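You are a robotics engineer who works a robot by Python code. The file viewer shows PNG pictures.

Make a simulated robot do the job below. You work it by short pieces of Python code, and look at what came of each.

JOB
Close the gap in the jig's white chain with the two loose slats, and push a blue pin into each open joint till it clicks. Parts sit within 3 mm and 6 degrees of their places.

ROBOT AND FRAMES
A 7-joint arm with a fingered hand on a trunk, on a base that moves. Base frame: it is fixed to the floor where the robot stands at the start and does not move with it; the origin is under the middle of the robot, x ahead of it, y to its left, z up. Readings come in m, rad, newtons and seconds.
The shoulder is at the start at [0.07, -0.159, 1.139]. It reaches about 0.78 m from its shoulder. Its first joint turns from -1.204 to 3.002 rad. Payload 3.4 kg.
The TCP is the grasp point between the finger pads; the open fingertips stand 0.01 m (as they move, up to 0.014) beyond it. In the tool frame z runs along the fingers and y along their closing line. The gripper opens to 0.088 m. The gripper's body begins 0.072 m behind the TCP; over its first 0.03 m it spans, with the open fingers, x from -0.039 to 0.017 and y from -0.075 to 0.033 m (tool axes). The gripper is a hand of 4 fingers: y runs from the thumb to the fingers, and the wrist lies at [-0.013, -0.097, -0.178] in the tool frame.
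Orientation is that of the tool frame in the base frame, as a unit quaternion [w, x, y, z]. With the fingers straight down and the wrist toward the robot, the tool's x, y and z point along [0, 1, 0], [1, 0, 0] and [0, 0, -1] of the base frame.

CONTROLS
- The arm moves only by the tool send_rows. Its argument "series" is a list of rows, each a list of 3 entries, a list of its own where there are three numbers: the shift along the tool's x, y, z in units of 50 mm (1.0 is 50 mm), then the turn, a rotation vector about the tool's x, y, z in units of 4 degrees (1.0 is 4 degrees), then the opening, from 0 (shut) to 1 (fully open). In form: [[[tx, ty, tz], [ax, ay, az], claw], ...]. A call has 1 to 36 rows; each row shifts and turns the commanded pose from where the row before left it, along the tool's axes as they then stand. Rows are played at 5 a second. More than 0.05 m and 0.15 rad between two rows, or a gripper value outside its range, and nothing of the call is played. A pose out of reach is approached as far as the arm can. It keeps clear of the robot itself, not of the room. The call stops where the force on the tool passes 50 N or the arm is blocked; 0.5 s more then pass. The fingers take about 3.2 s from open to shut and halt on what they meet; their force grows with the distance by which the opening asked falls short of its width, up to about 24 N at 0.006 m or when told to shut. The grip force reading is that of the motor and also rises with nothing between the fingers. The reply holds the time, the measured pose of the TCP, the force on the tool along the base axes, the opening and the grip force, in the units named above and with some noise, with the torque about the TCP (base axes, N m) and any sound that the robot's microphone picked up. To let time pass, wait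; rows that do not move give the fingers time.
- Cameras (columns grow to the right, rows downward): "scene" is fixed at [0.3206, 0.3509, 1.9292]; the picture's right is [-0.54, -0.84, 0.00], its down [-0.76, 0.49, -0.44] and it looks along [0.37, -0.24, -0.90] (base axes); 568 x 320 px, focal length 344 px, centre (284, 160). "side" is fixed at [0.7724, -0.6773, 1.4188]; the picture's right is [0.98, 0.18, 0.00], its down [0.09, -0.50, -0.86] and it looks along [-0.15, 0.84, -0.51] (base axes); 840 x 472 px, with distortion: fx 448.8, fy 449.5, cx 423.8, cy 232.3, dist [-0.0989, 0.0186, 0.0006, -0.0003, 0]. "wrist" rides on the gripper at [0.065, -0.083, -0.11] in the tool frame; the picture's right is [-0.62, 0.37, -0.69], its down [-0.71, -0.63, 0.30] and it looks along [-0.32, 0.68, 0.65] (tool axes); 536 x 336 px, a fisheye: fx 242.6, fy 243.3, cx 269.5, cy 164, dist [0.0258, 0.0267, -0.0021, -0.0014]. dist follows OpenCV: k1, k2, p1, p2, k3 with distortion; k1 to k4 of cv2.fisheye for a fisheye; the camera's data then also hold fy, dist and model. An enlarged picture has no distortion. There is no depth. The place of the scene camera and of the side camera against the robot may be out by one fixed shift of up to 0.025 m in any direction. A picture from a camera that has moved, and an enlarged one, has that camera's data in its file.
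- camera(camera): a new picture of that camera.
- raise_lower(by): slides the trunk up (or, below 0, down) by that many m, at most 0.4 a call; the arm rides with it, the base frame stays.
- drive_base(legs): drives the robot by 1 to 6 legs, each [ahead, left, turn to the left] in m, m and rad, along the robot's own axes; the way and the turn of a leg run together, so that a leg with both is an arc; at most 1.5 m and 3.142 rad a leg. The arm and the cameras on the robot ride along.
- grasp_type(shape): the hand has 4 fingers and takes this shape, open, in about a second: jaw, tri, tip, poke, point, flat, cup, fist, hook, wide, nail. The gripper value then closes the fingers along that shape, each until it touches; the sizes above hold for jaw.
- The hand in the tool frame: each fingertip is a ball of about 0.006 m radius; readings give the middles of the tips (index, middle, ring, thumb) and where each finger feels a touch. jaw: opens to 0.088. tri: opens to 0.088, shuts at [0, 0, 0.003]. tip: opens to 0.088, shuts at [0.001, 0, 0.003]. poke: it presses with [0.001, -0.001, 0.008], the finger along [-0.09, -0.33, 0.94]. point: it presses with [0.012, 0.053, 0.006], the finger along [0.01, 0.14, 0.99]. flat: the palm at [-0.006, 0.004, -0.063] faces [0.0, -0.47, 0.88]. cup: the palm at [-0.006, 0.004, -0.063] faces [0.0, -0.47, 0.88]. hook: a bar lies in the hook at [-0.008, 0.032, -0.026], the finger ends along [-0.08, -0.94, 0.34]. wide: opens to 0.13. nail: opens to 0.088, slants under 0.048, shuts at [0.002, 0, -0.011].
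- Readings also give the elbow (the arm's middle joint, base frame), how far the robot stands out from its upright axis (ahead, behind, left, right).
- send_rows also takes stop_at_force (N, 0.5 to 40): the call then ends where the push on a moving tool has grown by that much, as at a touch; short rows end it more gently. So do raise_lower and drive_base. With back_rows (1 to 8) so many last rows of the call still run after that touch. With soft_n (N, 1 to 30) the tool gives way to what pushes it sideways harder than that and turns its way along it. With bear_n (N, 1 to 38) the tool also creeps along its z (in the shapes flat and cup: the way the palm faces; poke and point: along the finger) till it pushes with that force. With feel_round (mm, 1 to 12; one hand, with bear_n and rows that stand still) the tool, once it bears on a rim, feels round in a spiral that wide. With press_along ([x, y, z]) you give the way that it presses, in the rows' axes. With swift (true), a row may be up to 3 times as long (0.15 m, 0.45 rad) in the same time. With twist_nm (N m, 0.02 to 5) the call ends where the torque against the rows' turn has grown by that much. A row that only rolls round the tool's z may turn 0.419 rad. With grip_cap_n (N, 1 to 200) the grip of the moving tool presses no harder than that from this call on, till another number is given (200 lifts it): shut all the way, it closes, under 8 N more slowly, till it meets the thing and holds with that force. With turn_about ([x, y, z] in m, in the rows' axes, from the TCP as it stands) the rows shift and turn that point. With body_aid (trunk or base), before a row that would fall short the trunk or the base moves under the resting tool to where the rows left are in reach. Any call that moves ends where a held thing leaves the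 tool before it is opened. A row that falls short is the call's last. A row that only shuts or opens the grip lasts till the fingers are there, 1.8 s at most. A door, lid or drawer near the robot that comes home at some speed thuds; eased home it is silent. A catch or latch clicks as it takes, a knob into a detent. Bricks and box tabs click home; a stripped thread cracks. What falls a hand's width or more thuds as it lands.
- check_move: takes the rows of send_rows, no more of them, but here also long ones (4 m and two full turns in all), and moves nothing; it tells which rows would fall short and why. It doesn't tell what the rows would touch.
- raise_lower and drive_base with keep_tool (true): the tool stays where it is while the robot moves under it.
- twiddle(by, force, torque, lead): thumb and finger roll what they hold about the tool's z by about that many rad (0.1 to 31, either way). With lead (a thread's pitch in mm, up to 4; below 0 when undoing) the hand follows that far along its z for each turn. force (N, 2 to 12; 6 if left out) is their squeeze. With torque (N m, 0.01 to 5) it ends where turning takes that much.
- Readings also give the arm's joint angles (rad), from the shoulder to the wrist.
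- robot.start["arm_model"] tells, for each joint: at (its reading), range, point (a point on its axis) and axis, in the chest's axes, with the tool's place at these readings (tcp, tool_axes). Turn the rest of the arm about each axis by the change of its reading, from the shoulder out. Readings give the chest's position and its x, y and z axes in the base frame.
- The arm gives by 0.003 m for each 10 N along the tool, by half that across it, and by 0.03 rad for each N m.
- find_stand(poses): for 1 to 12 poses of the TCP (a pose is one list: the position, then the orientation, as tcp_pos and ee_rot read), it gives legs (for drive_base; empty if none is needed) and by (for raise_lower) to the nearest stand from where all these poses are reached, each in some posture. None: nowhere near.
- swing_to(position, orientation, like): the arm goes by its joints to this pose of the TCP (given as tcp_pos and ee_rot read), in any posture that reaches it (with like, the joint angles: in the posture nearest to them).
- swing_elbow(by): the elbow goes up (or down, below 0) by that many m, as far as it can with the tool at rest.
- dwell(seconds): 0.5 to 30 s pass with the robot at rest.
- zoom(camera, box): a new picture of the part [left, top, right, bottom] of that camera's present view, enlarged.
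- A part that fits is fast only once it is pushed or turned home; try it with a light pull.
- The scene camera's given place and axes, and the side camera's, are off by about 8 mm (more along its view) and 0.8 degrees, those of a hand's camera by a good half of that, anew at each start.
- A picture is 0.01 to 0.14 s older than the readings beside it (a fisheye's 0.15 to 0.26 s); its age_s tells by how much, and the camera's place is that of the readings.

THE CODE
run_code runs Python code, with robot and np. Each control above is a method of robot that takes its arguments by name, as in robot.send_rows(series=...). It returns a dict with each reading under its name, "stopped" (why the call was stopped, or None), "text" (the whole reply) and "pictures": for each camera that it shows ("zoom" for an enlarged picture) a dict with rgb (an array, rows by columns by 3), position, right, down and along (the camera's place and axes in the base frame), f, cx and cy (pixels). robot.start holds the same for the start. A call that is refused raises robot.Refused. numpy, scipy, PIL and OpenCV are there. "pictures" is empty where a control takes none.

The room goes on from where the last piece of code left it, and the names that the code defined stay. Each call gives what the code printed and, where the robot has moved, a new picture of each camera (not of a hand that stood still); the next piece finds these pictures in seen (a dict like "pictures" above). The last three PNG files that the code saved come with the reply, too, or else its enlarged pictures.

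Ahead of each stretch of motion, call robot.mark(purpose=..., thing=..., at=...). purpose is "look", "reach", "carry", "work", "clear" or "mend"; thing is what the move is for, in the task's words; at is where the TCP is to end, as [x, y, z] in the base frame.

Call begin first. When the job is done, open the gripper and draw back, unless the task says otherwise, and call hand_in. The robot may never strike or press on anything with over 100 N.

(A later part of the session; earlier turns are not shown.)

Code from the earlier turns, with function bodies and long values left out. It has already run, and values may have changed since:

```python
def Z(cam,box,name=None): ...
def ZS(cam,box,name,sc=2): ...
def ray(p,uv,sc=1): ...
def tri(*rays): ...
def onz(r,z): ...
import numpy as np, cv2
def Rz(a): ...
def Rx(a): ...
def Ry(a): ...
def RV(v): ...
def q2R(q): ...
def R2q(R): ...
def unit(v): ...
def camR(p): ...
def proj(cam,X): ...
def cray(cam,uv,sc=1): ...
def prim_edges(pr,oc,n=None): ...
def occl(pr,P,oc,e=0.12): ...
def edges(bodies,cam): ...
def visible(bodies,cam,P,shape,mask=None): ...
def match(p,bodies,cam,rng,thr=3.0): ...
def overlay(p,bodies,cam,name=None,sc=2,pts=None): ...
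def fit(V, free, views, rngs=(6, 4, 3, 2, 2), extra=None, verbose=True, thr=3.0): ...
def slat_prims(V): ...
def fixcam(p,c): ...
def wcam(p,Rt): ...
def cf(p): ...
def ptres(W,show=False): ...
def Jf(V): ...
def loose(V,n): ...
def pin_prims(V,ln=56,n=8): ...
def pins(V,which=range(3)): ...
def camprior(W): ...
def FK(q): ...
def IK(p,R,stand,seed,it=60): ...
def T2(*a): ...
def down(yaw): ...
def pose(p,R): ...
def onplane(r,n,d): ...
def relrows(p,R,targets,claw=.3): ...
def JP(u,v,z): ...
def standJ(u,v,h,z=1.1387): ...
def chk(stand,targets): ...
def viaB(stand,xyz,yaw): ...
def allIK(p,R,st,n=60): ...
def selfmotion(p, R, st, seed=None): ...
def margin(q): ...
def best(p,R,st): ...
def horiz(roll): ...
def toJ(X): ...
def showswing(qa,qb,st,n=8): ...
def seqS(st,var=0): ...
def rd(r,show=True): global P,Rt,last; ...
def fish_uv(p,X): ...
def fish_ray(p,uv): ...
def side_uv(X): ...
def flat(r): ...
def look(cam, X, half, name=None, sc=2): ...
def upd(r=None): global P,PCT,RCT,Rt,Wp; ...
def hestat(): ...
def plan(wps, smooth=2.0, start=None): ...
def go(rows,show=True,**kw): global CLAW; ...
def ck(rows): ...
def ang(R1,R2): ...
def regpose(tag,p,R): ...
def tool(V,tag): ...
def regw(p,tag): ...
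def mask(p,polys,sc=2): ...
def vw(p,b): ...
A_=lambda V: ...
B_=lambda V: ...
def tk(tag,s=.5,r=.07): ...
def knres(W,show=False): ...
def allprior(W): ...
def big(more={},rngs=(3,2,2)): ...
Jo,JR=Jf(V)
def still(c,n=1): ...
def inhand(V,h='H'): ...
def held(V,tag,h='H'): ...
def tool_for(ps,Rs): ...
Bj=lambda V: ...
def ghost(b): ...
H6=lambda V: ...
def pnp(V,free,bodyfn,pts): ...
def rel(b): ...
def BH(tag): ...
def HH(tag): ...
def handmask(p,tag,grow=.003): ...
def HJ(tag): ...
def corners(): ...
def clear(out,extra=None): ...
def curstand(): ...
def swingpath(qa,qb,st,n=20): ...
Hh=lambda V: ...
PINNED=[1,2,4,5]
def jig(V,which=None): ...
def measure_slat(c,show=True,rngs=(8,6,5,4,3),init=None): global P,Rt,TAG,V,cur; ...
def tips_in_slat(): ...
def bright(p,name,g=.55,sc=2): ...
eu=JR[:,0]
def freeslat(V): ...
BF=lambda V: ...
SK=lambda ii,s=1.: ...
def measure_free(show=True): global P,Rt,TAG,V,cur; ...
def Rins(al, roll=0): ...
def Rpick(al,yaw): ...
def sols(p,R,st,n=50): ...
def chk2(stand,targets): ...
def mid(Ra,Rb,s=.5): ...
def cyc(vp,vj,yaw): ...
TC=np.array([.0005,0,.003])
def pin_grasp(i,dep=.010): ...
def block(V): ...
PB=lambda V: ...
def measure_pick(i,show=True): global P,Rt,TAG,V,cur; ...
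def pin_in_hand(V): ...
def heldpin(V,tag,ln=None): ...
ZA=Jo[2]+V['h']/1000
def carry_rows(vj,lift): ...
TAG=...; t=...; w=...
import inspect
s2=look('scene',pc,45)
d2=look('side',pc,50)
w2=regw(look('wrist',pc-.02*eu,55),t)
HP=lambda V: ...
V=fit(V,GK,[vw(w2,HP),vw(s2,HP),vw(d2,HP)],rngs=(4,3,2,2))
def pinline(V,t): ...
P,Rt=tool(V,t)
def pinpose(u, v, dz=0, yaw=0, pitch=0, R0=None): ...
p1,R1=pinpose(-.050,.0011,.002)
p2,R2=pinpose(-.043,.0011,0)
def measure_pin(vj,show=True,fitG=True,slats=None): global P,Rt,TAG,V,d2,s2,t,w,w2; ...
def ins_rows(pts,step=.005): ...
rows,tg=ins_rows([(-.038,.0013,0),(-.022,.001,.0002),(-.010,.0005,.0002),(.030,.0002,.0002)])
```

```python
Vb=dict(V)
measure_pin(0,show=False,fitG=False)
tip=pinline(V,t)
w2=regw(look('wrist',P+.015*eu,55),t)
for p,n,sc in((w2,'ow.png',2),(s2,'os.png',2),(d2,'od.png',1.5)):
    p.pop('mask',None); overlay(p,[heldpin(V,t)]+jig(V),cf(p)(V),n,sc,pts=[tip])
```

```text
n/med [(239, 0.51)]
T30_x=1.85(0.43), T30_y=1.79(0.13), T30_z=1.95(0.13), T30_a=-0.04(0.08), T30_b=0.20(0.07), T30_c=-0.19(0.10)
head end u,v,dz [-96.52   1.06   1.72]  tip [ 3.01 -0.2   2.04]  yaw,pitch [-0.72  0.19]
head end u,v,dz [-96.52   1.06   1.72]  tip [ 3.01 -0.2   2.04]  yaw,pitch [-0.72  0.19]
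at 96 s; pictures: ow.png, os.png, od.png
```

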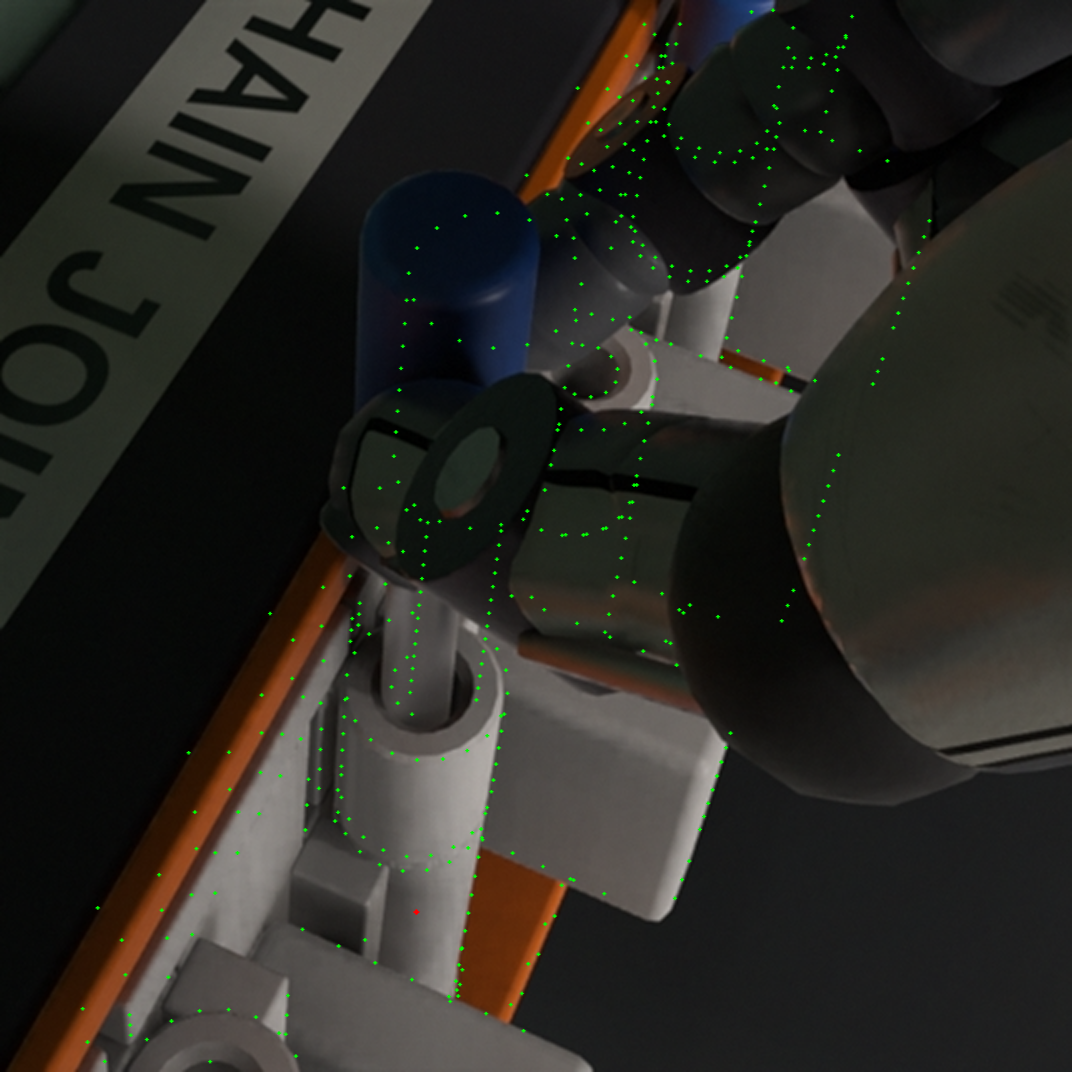

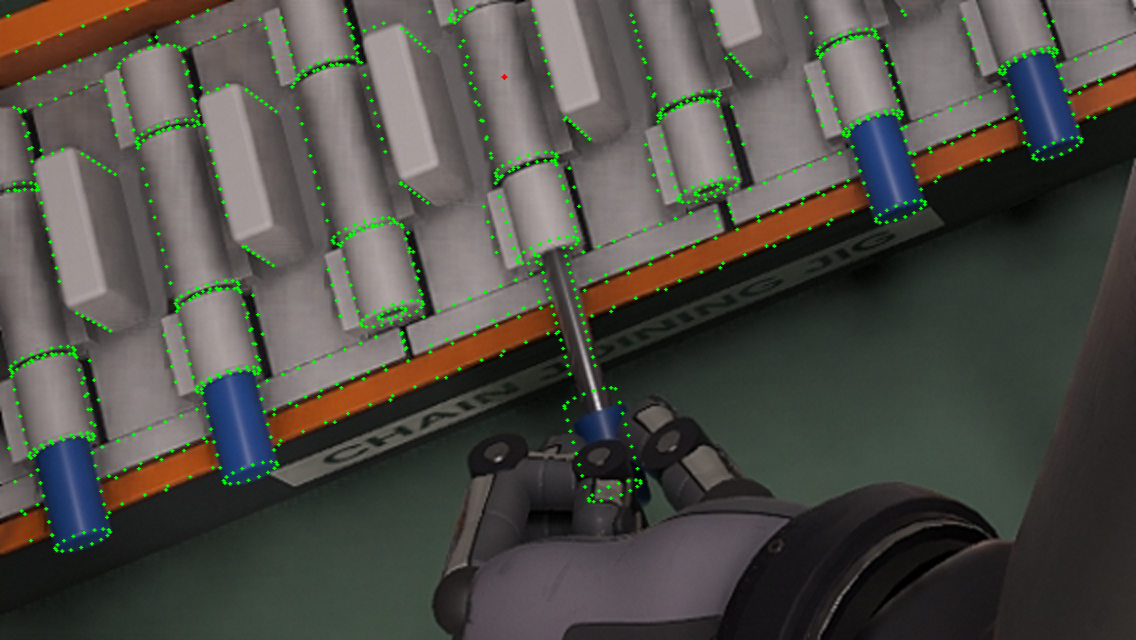

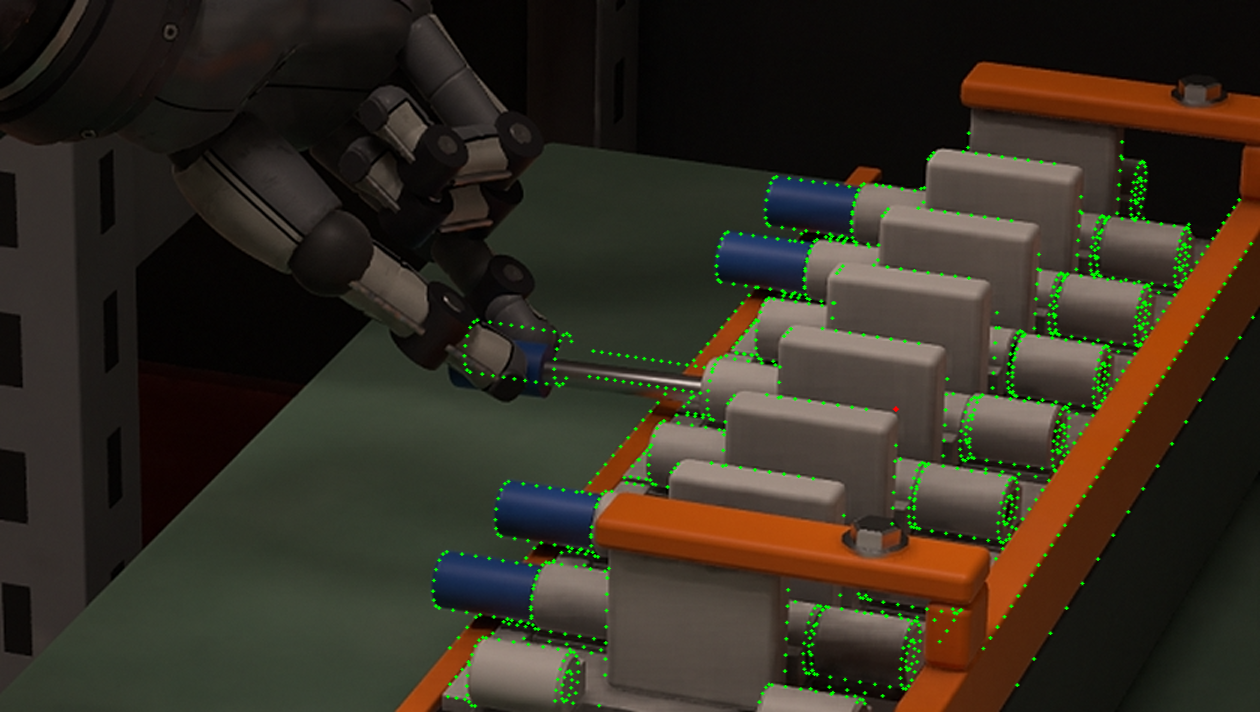

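```python
V['Ga']=-15.5; V['Gc']=-4.3; V['Gp']=2.0
mask(w2,[[(315,520),(330,430),(380,380),(530,365),(560,400),(790,400),(830,300),(1072,100),(1072,810),(750,790),(520,660),(400,590)],[(540,190),(650,0),(1072,0),(1072,150),(700,300),(560,380),(535,300)]])
mask(s2,[[(420,640),(465,440),(570,430),(625,430),(635,390),(690,395),(800,500),(1000,500),(1000,640)]])
mask(d2,[[(100,0),(550,0),(565,335),(520,340),(530,400),(480,405),(380,360),(100,150)]],1.5)
HPj=lambda V:[heldpin(V,t,60)]+[ghost(b) for b in jig(V)]
V=fit(V,{'Ga':3,'Gy':2,'Gc':3,'Gp':3,'Gq':3},[vw(p,HPj) for p in (w2,s2,d2)],rngs=(8,6,5,4,3,2,2))
pinline(V,t)
s3=look('scene',JP(0,0,ZA),45); d3=look('side',JP(0,0,ZA),50); handmask(s3,t); handmask(d3,t)
V=fit(V,SK([6,7]),[vw(p,jig) for p in (w,s3,d3)],rngs=(5,4,3,2,2))
for p,n,sc in((w2,'ow.png',2),(s3,'os.png',2),(d2,'od.png',1.5)):
    overlay(p,HPj(V) if p is not s3 else jig(V),cf(p)(V),n,sc)
print([ (toJ(P+Rt@np.array(last['fingertips'][k]))-[0,0,ZA])*1000 for k in (0,3)])
```

```text
n/med [(41, 0.28), (66, 0.44), (75, 0.51)]
Ga=-15.98(0.12), Gy=-0.62(0.08), Gc=-4.66(0.05), Gp=2.67(0.12), Gq=-0.31(0.22)
head end u,v,dz [-100.12    0.1    -1.6 ]  tip [-0.59  0.83 -0.42]  yaw,pitch [0.42 0.68]
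n/med [(244, 0.5), (1414, 0.25), (1059, 0.5)]
S6x=-0.34(0.04), S6y=0.06(0.05), S6t=-0.13(0.08), S7x=-0.08(0.04), S7y=0.25(0.04), S7t=-0.77(0.08)
[array([-83.7837,   9.3317,   2.5928]), array([-86.1469,  -7.801 ,   3.1201])]
at 96 s; pictures: ow.png, os.png, od.png
```

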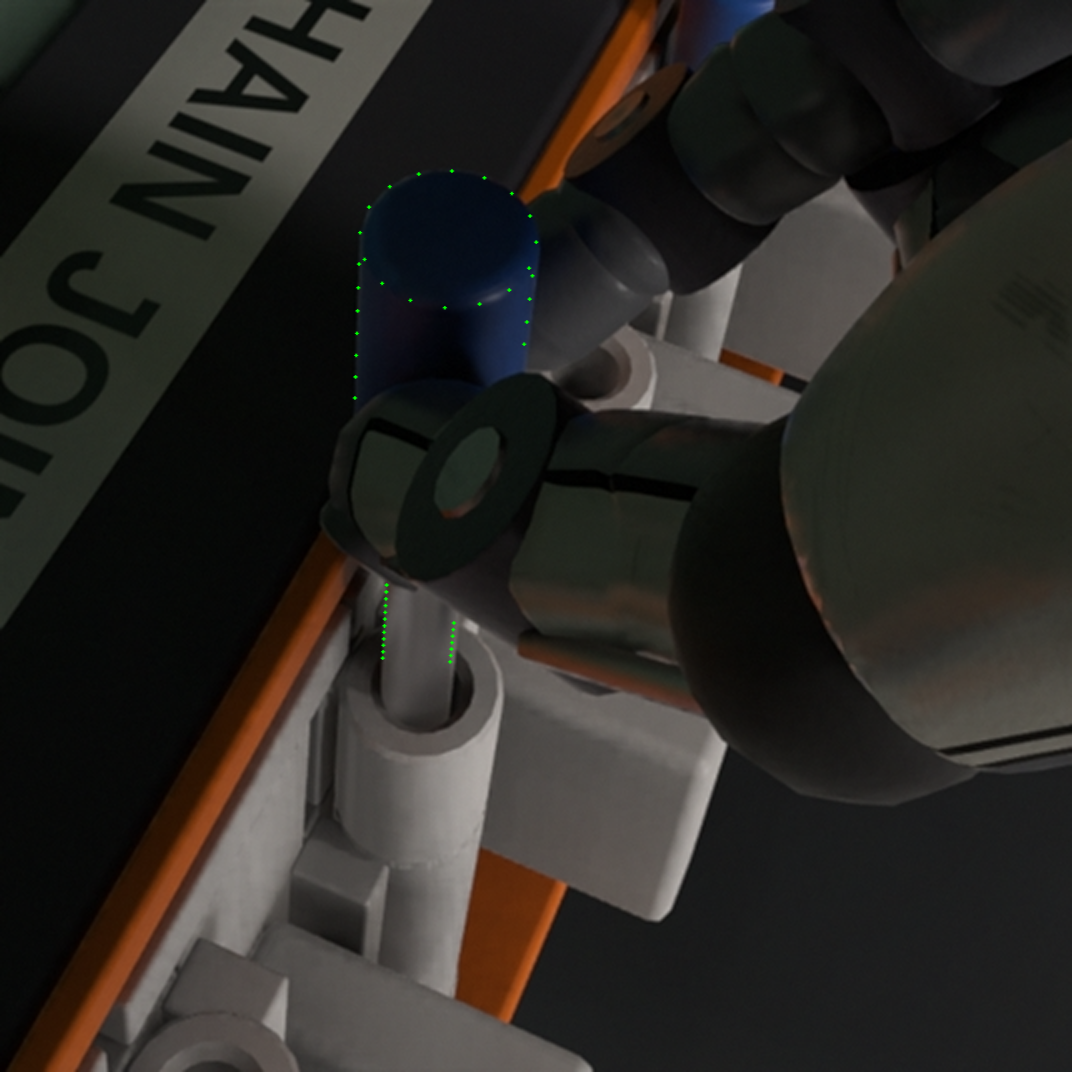

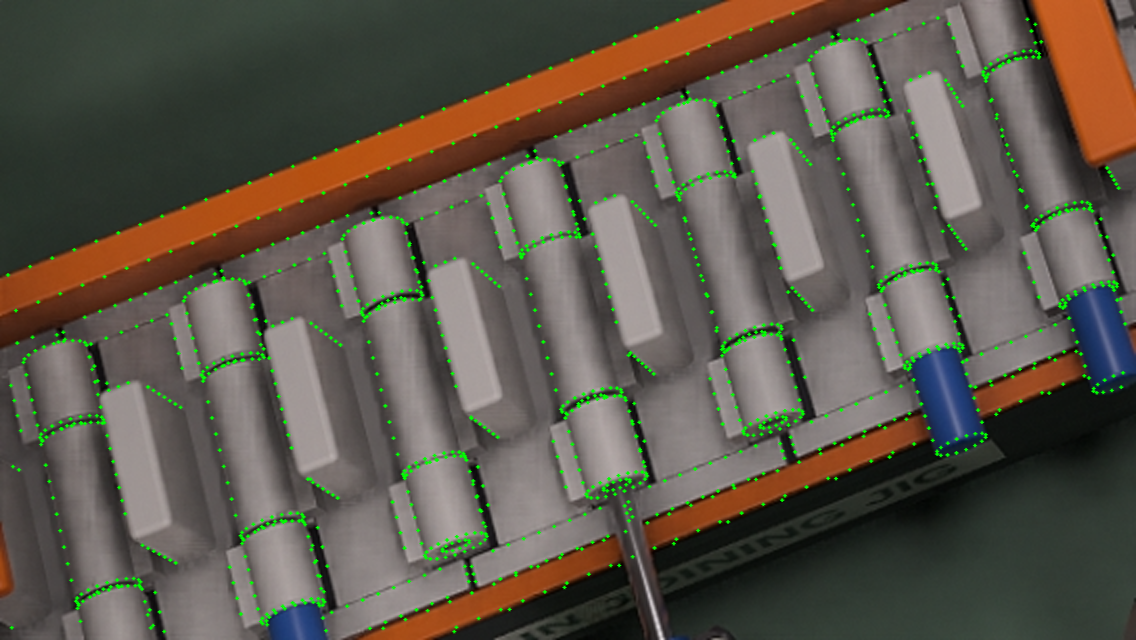

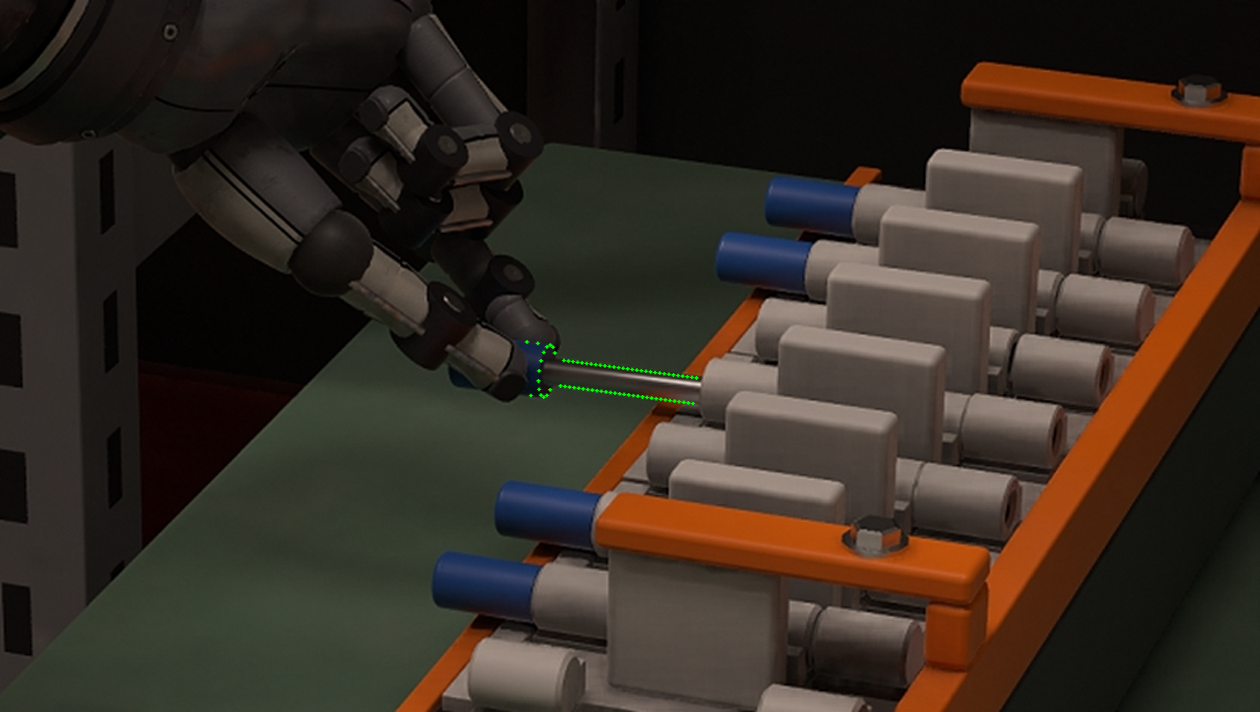

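```python
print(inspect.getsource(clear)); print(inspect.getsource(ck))
for al,ro in((-20,0),(-12,-10),(-8,-15),(-5,-20)):
    Rq=Rins(al,ro)
    rows,out=plan([(P-.022*eu,mid(Rt,Rq,.3),.2,.01,.1),(JP(-.113,0,ZA)-Rq@TC,Rq,0,.01,.1),(JP(-.064,0,ZA)-Rq@TC,Rq,0,.01,.1)])
    print(al,ro,'camera',toJ(out[-1][0]+Rq@[.07,-.093,-.12]),toJ(out[-1][0]+Rq@[.065,-.083,-.11]),'wrist',toJ(out[-1][0]+Rq@[-.013,-.097,-.178])); ck(rows); clear(out)
d3=look('side',P+Rt@[.03,-.08,-.12],90,'od.png',1.5)
```

```text
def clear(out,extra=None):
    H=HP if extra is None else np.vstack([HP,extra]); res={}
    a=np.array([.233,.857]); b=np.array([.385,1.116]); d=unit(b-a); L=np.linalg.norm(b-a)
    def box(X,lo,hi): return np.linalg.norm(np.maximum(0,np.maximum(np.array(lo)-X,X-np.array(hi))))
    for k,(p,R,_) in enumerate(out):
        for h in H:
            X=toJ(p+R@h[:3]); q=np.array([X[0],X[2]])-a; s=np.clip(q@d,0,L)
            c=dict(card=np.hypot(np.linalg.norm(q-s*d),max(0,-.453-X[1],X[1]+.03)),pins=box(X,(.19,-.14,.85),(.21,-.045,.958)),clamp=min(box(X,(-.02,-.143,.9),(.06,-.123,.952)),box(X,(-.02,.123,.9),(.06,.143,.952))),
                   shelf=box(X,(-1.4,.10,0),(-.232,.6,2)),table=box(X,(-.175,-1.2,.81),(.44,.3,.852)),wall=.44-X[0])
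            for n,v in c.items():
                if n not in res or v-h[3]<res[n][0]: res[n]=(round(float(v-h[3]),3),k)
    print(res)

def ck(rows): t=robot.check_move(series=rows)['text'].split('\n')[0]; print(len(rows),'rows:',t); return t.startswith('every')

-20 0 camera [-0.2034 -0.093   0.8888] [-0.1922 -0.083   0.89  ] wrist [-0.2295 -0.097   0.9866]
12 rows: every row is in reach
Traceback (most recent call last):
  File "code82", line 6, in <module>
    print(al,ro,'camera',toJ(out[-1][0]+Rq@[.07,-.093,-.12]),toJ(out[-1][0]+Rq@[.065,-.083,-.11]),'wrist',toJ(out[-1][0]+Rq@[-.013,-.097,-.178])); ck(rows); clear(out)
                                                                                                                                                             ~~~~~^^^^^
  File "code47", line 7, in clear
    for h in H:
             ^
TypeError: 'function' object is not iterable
at 96 s; pictures: scene, wrist, side
```

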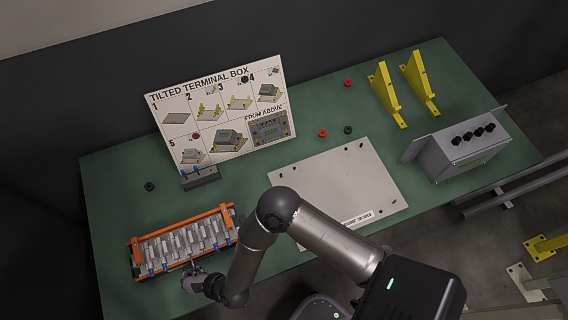

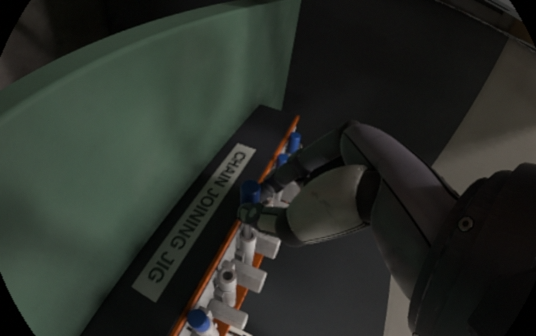

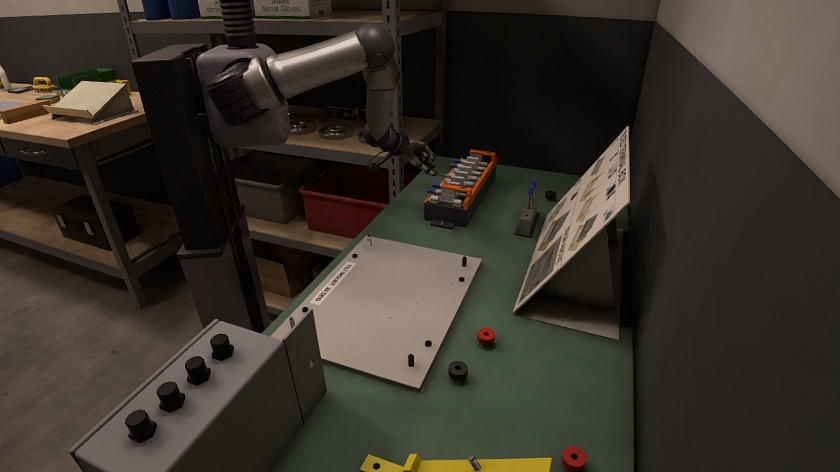

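```python
HP=np.array([[0,.012,.003,.007],[0,-.012,.003,.007],[.012,.03,-.032,.011],[.012,.015,-.075,.012],[-.009,.02,-.032,.011],[-.028,.018,-.036,.011],[-.028,.015,-.075,.012],[.008,-.035,-.048,.012],[.005,-.04,-.095,.018],
 [-.025,.01,-.08,.02],[.005,.01,-.08,.02],[-.013,-.065,-.135,.043],[-.013,-.097,-.178,.045],[-.013,-.13,-.22,.048],[-.013,-.15,-.26,.048],[.07,-.093,-.12,.024],[.035,-.084,-.132,.024]])
for al,ro in((-20,0),(-12,-10),(-8,-15),(-5,-20)):
    Rq=Rins(al,ro)
    rows,out=plan([(P-.022*eu,mid(Rt,Rq,.3),.2,.01,.1),(JP(-.113,0,ZA)-Rq@TC,Rq,0,.01,.1),(JP(-.064,0,ZA)-Rq@TC,Rq,0,.01,.1)])
    print(al,ro,'camera',toJ(out[-1][0]+Rq@[.07,-.093,-.12]),toJ(out[-1][0]+Rq@[.065,-.083,-.11]),'wrist',toJ(out[-1][0]+Rq@[-.013,-.097,-.178])); ck(rows); clear(out)
d3=look('side',P+Rt@[.03,-.08,-.12],90); bright(d3,'od.png',sc=1.5)
```

```text
-20 0 camera [-0.2034 -0.093   0.8888] [-0.1922 -0.083   0.89  ] wrist [-0.2295 -0.097   0.9866]
12 rows: every row is in reach
{'card': (0.296, 11), 'pins': (0.249, 11), 'clamp': (0.112, 11), 'shelf': (0.08, 5), 'table': (0.022, 11), 'wall': (0.497, 11)}
-12 -10 camera [-0.1988 -0.099   0.8864] [-0.1879 -0.0886  0.8874] wrist [-0.2382 -0.0867  0.9789]
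13 rows: every row is in reach
{'card': (0.296, 12), 'pins': (0.249, 12), 'clamp': (0.112, 12), 'shelf': (0.075, 6), 'table': (0.018, 12), 'wall': (0.497, 12)}
-8 -15 camera [-0.1955 -0.1032  0.8861] [-0.1849 -0.0926  0.887 ] wrist [-0.2414 -0.0837  0.9743]
14 rows: every row is in reach
{'card': (0.296, 13), 'pins': (0.249, 13), 'clamp': (0.113, 13), 'shelf': (0.072, 7), 'table': (0.016, 13), 'wall': (0.497, 13)}
-5 -20 camera [-0.1926 -0.1074  0.8888] [-0.1822 -0.0966  0.8893] wrist [-0.2431 -0.0812  0.9726]
15 rows: every row is in reach
{'card': (0.296, 14), 'pins': (0.249, 14), 'clamp': (0.113, 14), 'shelf': (0.07, 7), 'table': (0.017, 14), 'wall': (0.497, 14)}
at 96 s; pictures: scene, wrist, side, od.png
```

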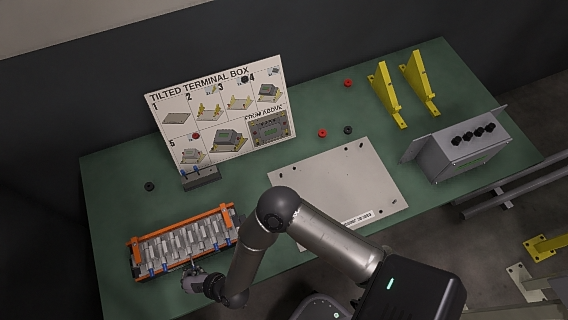

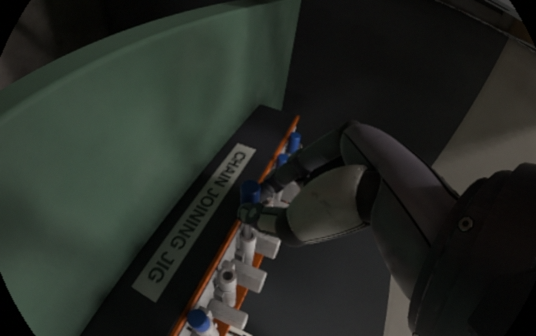

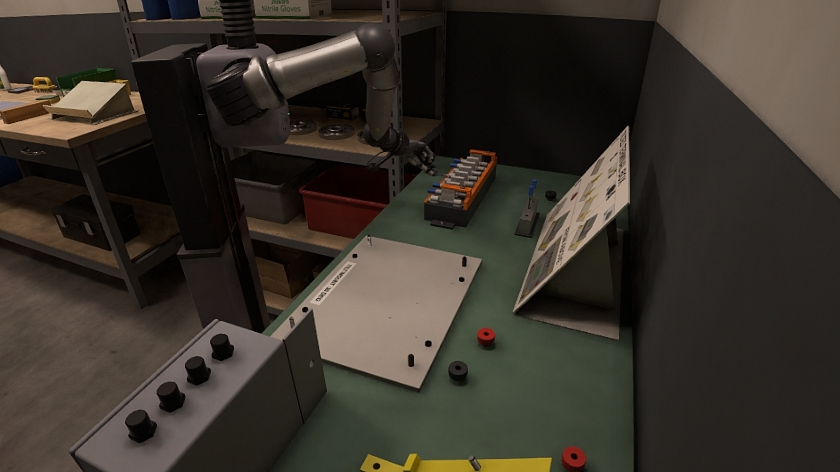

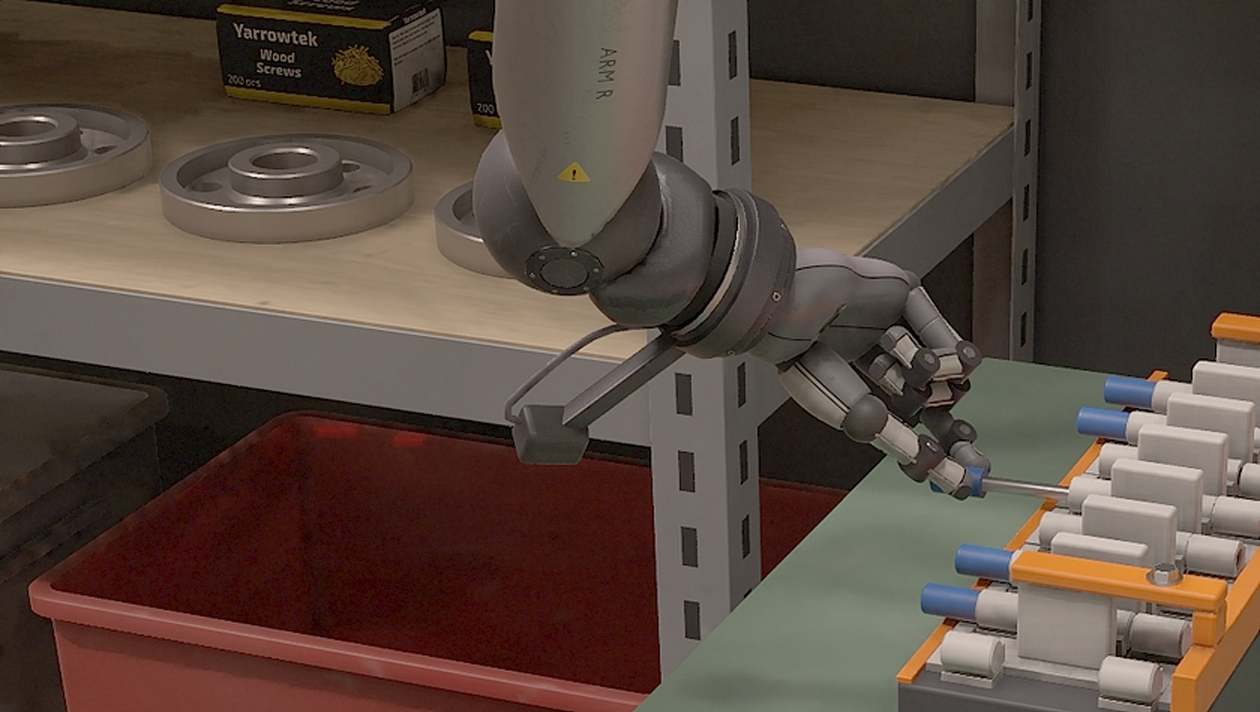

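```python
Rq=Rins(-12,-12)
PINNED=list(PINNED)+[6] if not isinstance(PINNED,set) else PINNED|{6}
V['E6']=-100.1+61.3
pb=JP(-.112,0,ZA-.0005)-Rq@TC
CLAW=.21
rows,out=plan([(JP(-.108,0,ZA+.001)-mid(Rt,Rq,.55)@TC,mid(Rt,Rq,.55),.21,.008,.1),(pb,Rq,0,.008,.08)])
rows=still(.21,1)+rows+still(0,2); ck(rows)
robot.mark(purpose='reach',thing='end of the first blue pin, to push it home',at=[float(x) for x in pb])
r=go(rows)
```

```text
12 rows: every row is in reach
time_s: 99.9
tcp_pos: [0.5685, 0.5031, 0.9107]
contact_force: [-0.3, 0.6, -0.1]
mean force: [0.07, -0.22, -0.14]
ft_torque: [-0.01, 0.02, -0.02]
width: 0.0
grasp_force: 2.9
fingertips: [[0.0019, 0.0028, 0.0031], [-0.0069, -0.0024, -0.0431], [-0.0213, -0.0058, -0.0503], [-0.0004, -0.0063, 0.0031]]
joint angles: [1.641, -0.227, 0.74, 1.785, 0.3, 1.566, -2.302]
elbow: [0.4982, 0.2946, 1.2002]
joints allow a turn about the tool's z of: [0.873, -0.698]
stopped: None | P [0.5675 0.503  0.911 ] jig [-0.1176 -0.0027  0.911 ]
at 100 s; pictures: scene, wrist, side
```

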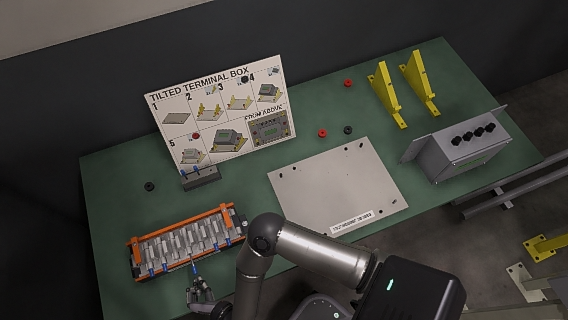

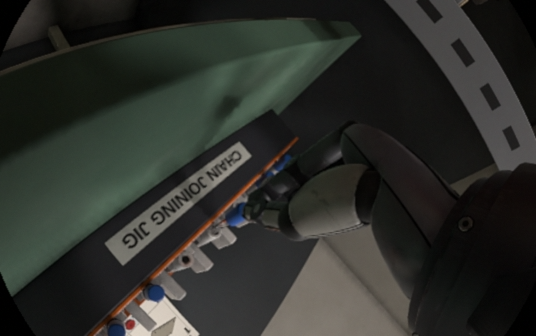

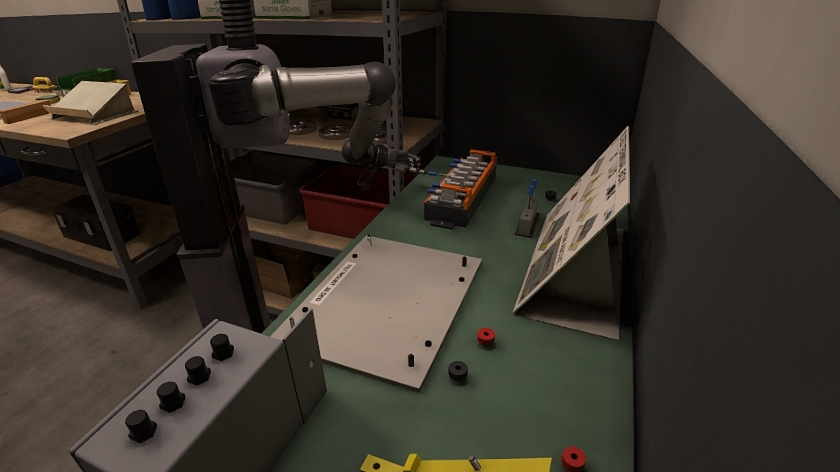

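```python
def measure_push(vj,i,show=True,rE=3):
    global TAG,t,V,P,Rt,w,w2,s2,d2,FT
    t0=t; TAG+=1; t=TAG
    X=JP(-.05,vj-.02,ZA-.01)
    w=regw(look('wrist',X,85),t)
    for k in 'xyz': V[f'T{t}_{k}']=V[f'T{t0}_{k}']
    handmask(w,t,.001)
    pc=(JP(-.04,vj,ZA)+P)/2
    s2=look('scene',pc,45); d2=look('side',pc,50)
    for p in (s2,d2): handmask(p,t,.0005)
    V=fit(V,{**tk(t,2,.3),f'E{i}':rE},[vw(p,jig) for p in (w,s2,d2)],rngs=(8,6,5,4,3,2,2)); P,Rt=tool(V,t)
    w2=regw(look('wrist',P+.01*eu,45),t)
    tips=np.array(last['fingertips'])[[0,3]]; FT=tips.mean(0)
    print('tips u,v-vj,dz',[((toJ(P+Rt@x)-[0,vj,ZA])*1000).round(1) for x in list(tips)+[FT]],'head end',round(-V['hx']-V['hl']+V[f'E{i}']+V[f'S{i}x'],1))
    if show:
        for p,n,sc in((w2,'ow.png',2),(s2,'os.png',2),(d2,'od.png',1.5)): overlay(p,jig(V),cf(p)(V),n,sc,pts=list(P+tips@Rt.T))
measure_push(0,6)
```

```text
n/med [(400, 0.44), (810, 0.5), (977, 0.5)]
T31_x=1.73(0.19), T31_y=2.93(0.09), T31_z=0.84(0.09), T31_a=0.05(0.04), T31_b=0.07(0.06), T31_c=0.02(0.06), E6=-38.74(0.11)
tips u,v-vj,dz [array([-113.8,    2.7,   -3.2]), array([-113.3,   -5.7,    0.9]), array([-113.6,   -1.5,   -1.1])] head end -100.4
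at 100 s; pictures: ow.png, os.png, od.png
```

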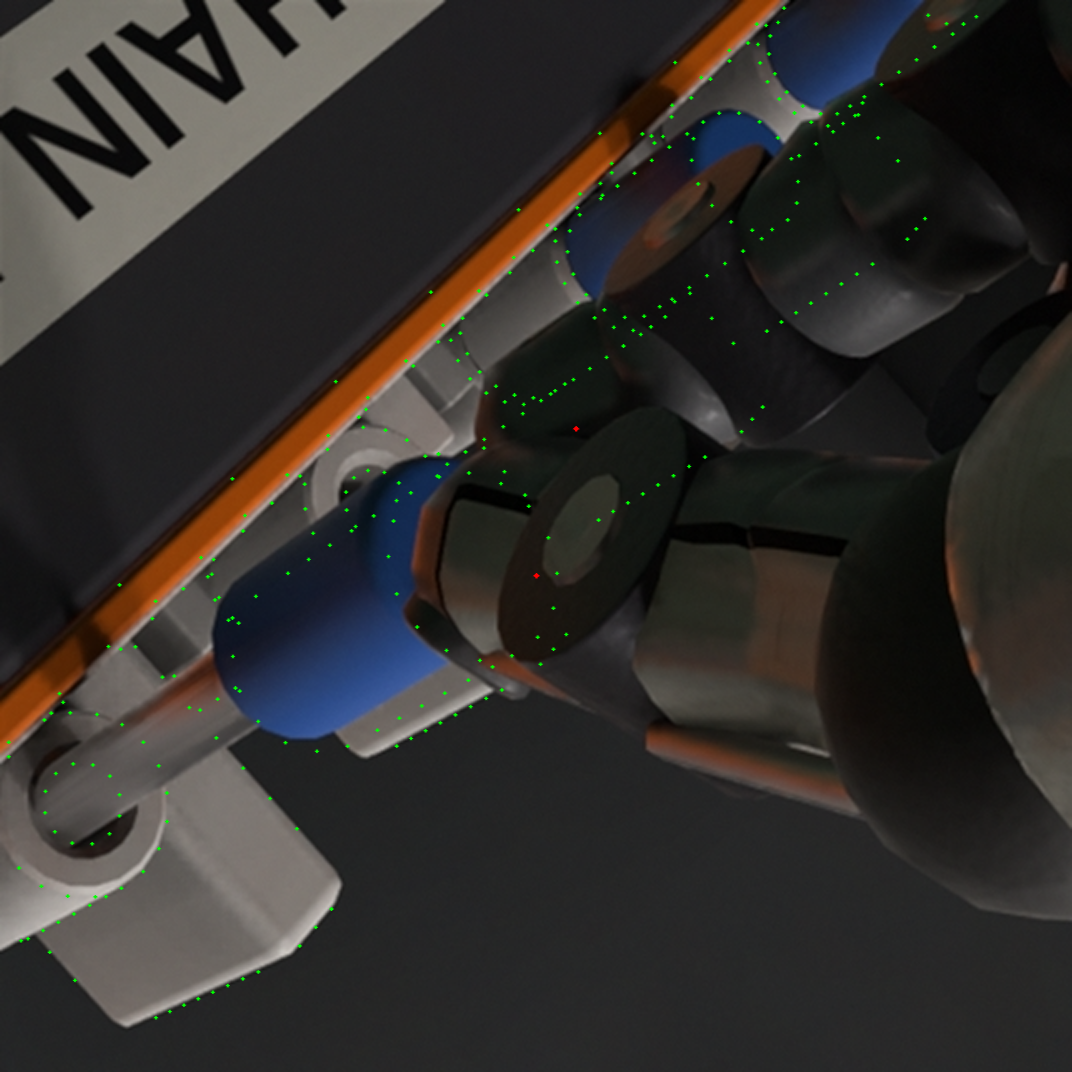

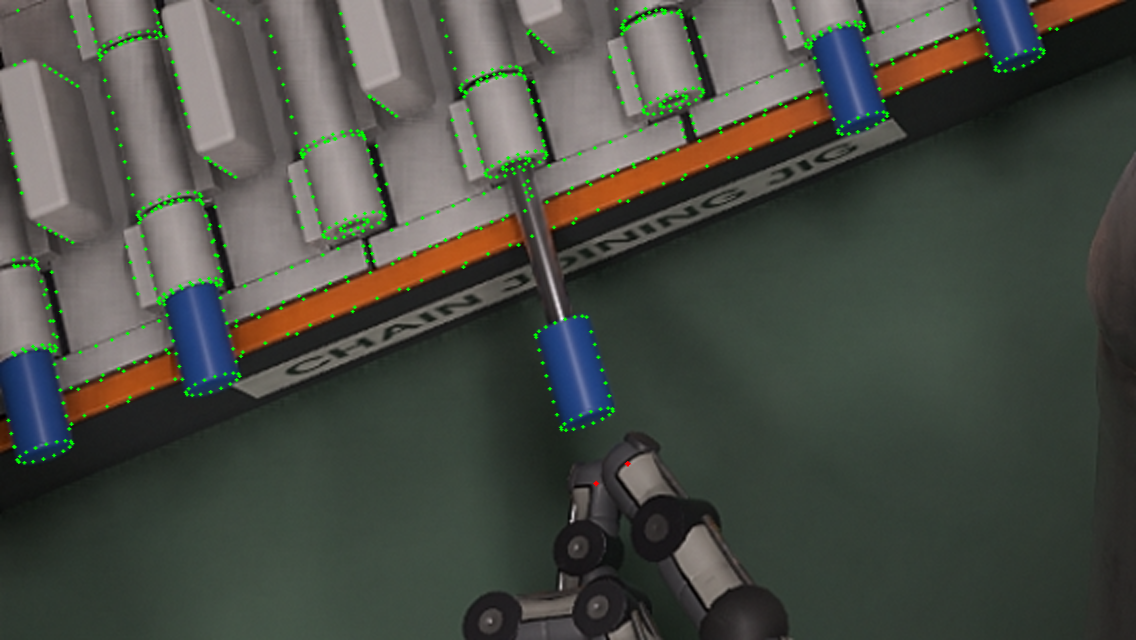

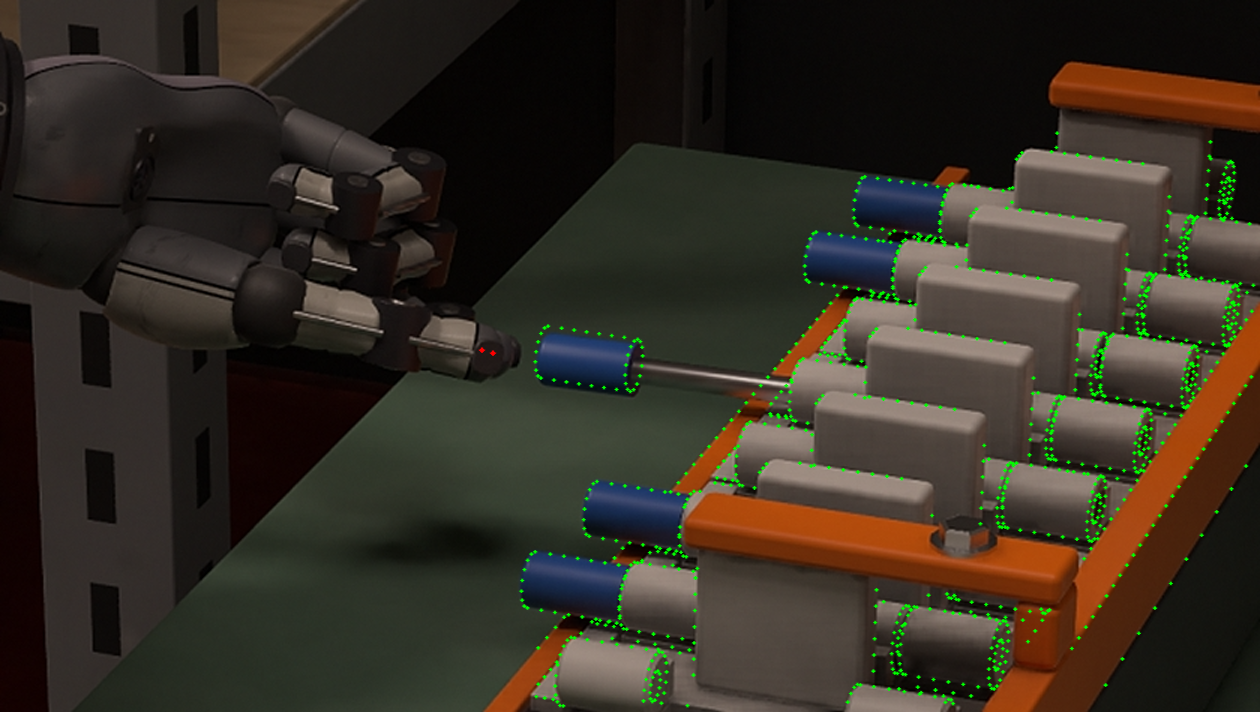

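```python
def push_rows(vj,pts):
    tg=[]; p0=P
    for (u,dz,step) in pts:
        p1=JP(u,vj,ZA+dz)-Rt@FT; n=max(1,int(np.ceil(np.linalg.norm(p1-p0)/step-.1)))
        tg+=[(p0+(p1-p0)*k/n,Rt) for k in range(1,n+1)]; p0=p1
    return relrows(P,Rt,tg,0),tg
rows,tg=push_rows(0,[(-.109,-.0005,.005),(-.074,-.0002,.005),(-.062,0,.0025)])
ck(rows)
robot.mark(purpose='work',thing='first blue pin, pushed till it clicks',at=[float(x) for x in tg[-1][0]])
r=go(rows,stop_at_force=18)
```

```text
13 rows: every row is in reach
time_s: 103.1
tcp_pos: [0.6123, 0.4973, 0.9102]
contact_force: [-8.0, 1.3, 0.2]
ft_torque: [-0.02, 0.0, -0.03]
width: 0.0
grasp_force: 7.0
fingertips: [[0.002, 0.0018, 0.0029], [-0.0069, -0.0028, -0.0465], [-0.021, -0.0055, -0.0517], [-0.0004, -0.0063, 0.0031]]
touch: [-, -, -, [-0.0009, -0.0036, 0.006]]
joint angles: [1.658, -0.152, 0.702, 1.728, 0.248, 1.436, -2.302]
elbow: [0.5081, 0.2767, 1.2094]
joints allow a turn about the tool's z of: [1.745, -0.698]
stopped: None | P [0.6129 0.4976 0.9103] jig [-0.072   0.0003  0.9103]
at 103 s; pictures: scene, wrist, side
```

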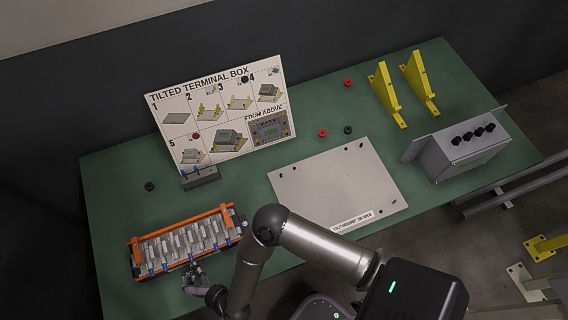

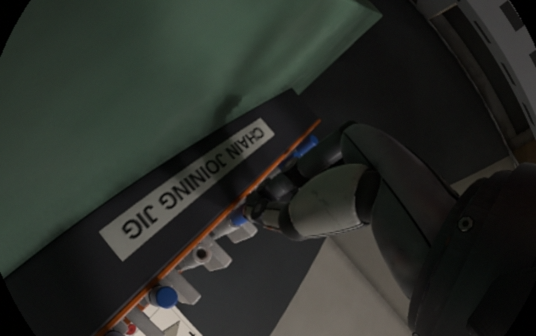

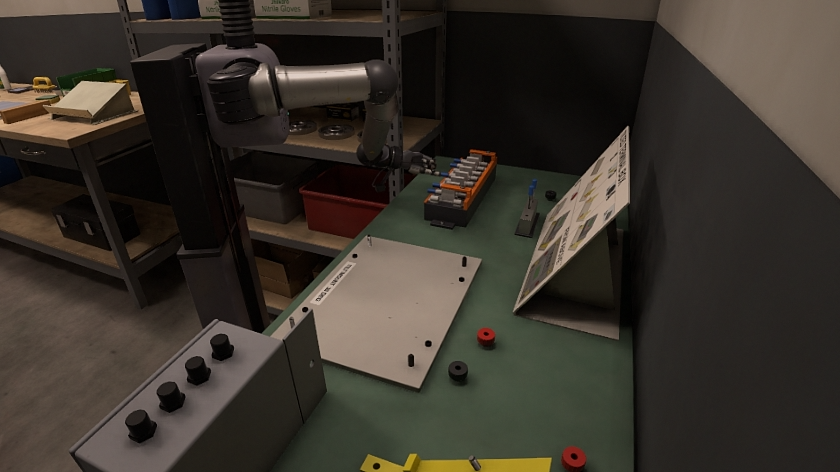

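```python
print(r['text']); print(r.keys())
V['E6']=-2
measure_push(0,6)
```

```text
time_s: 103.1
tcp_pos: [0.6123, 0.4973, 0.9102]
ee_rot: [0.616, 0.001, 0.776, -0.138]
contact_force: [-8.0, 1.3, 0.2]
ft_torque: [-0.02, 0.0, -0.03]
width: 0.0
grasp_force: 7.0
shape: tip
fingertips: [[0.002, 0.0018, 0.0029], [-0.0069, -0.0028, -0.0465], [-0.021, -0.0055, -0.0517], [-0.0004, -0.0063, 0.0031]]
touch: [-, -, -, [-0.0009, -0.0036, 0.006]]
joint angles: [1.658, -0.152, 0.702, 1.728, 0.248, 1.436, -2.302]
elbow: [0.5081, 0.2767, 1.2094]
joints allow a turn about the tool's z of: [1.745, -0.698]
trunk travel left (down, up): [-0.827, 0.013]
robot x, y, heading: [0.15, 0.2688, 0.295]
stands out: [0.52, 0.236, 0.253, 0.257]
chest position: [0.1501, 0.2673, 1.2038]
chest axes: [[0.9564, 0.292, 0.001], [-0.292, 0.9564, -0.0004], [-0.001, 0.0001, 1.0]]
dict_keys(['stopped', 'text', 'time_s', 'tcp_pos', 'ee_rot', 'contact_force', 'ft_torque', 'width', 'grasp_force', 'shape', 'fingertips', 'touch', 'joint angles', 'elbow', "joints allow a turn about the tool's z of", 'trunk travel left (down, up)', 'robot x, y, heading', 'stands out', 'chest position', 'chest axes', 'pictures'])
n/med [(275, 0.48), (1114, 0.5), (1025, 0.5)]
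T32_x=0.66(0.18), T32_y=1.93(0.04), T32_z=1.80(0.07), T32_a=-0.12(0.06), T32_b=-0.06(0.07), T32_c=0.04(0.07), E6=-2.20(0.12)
tips u,v-vj,dz [array([-69.3,   3.6,  -2.7]), array([-68.5,  -3.9,   1.2]), array([-68.9,  -0.2,  -0.8])] head end -63.9
at 103 s; pictures: ow.png, os.png, od.png
```

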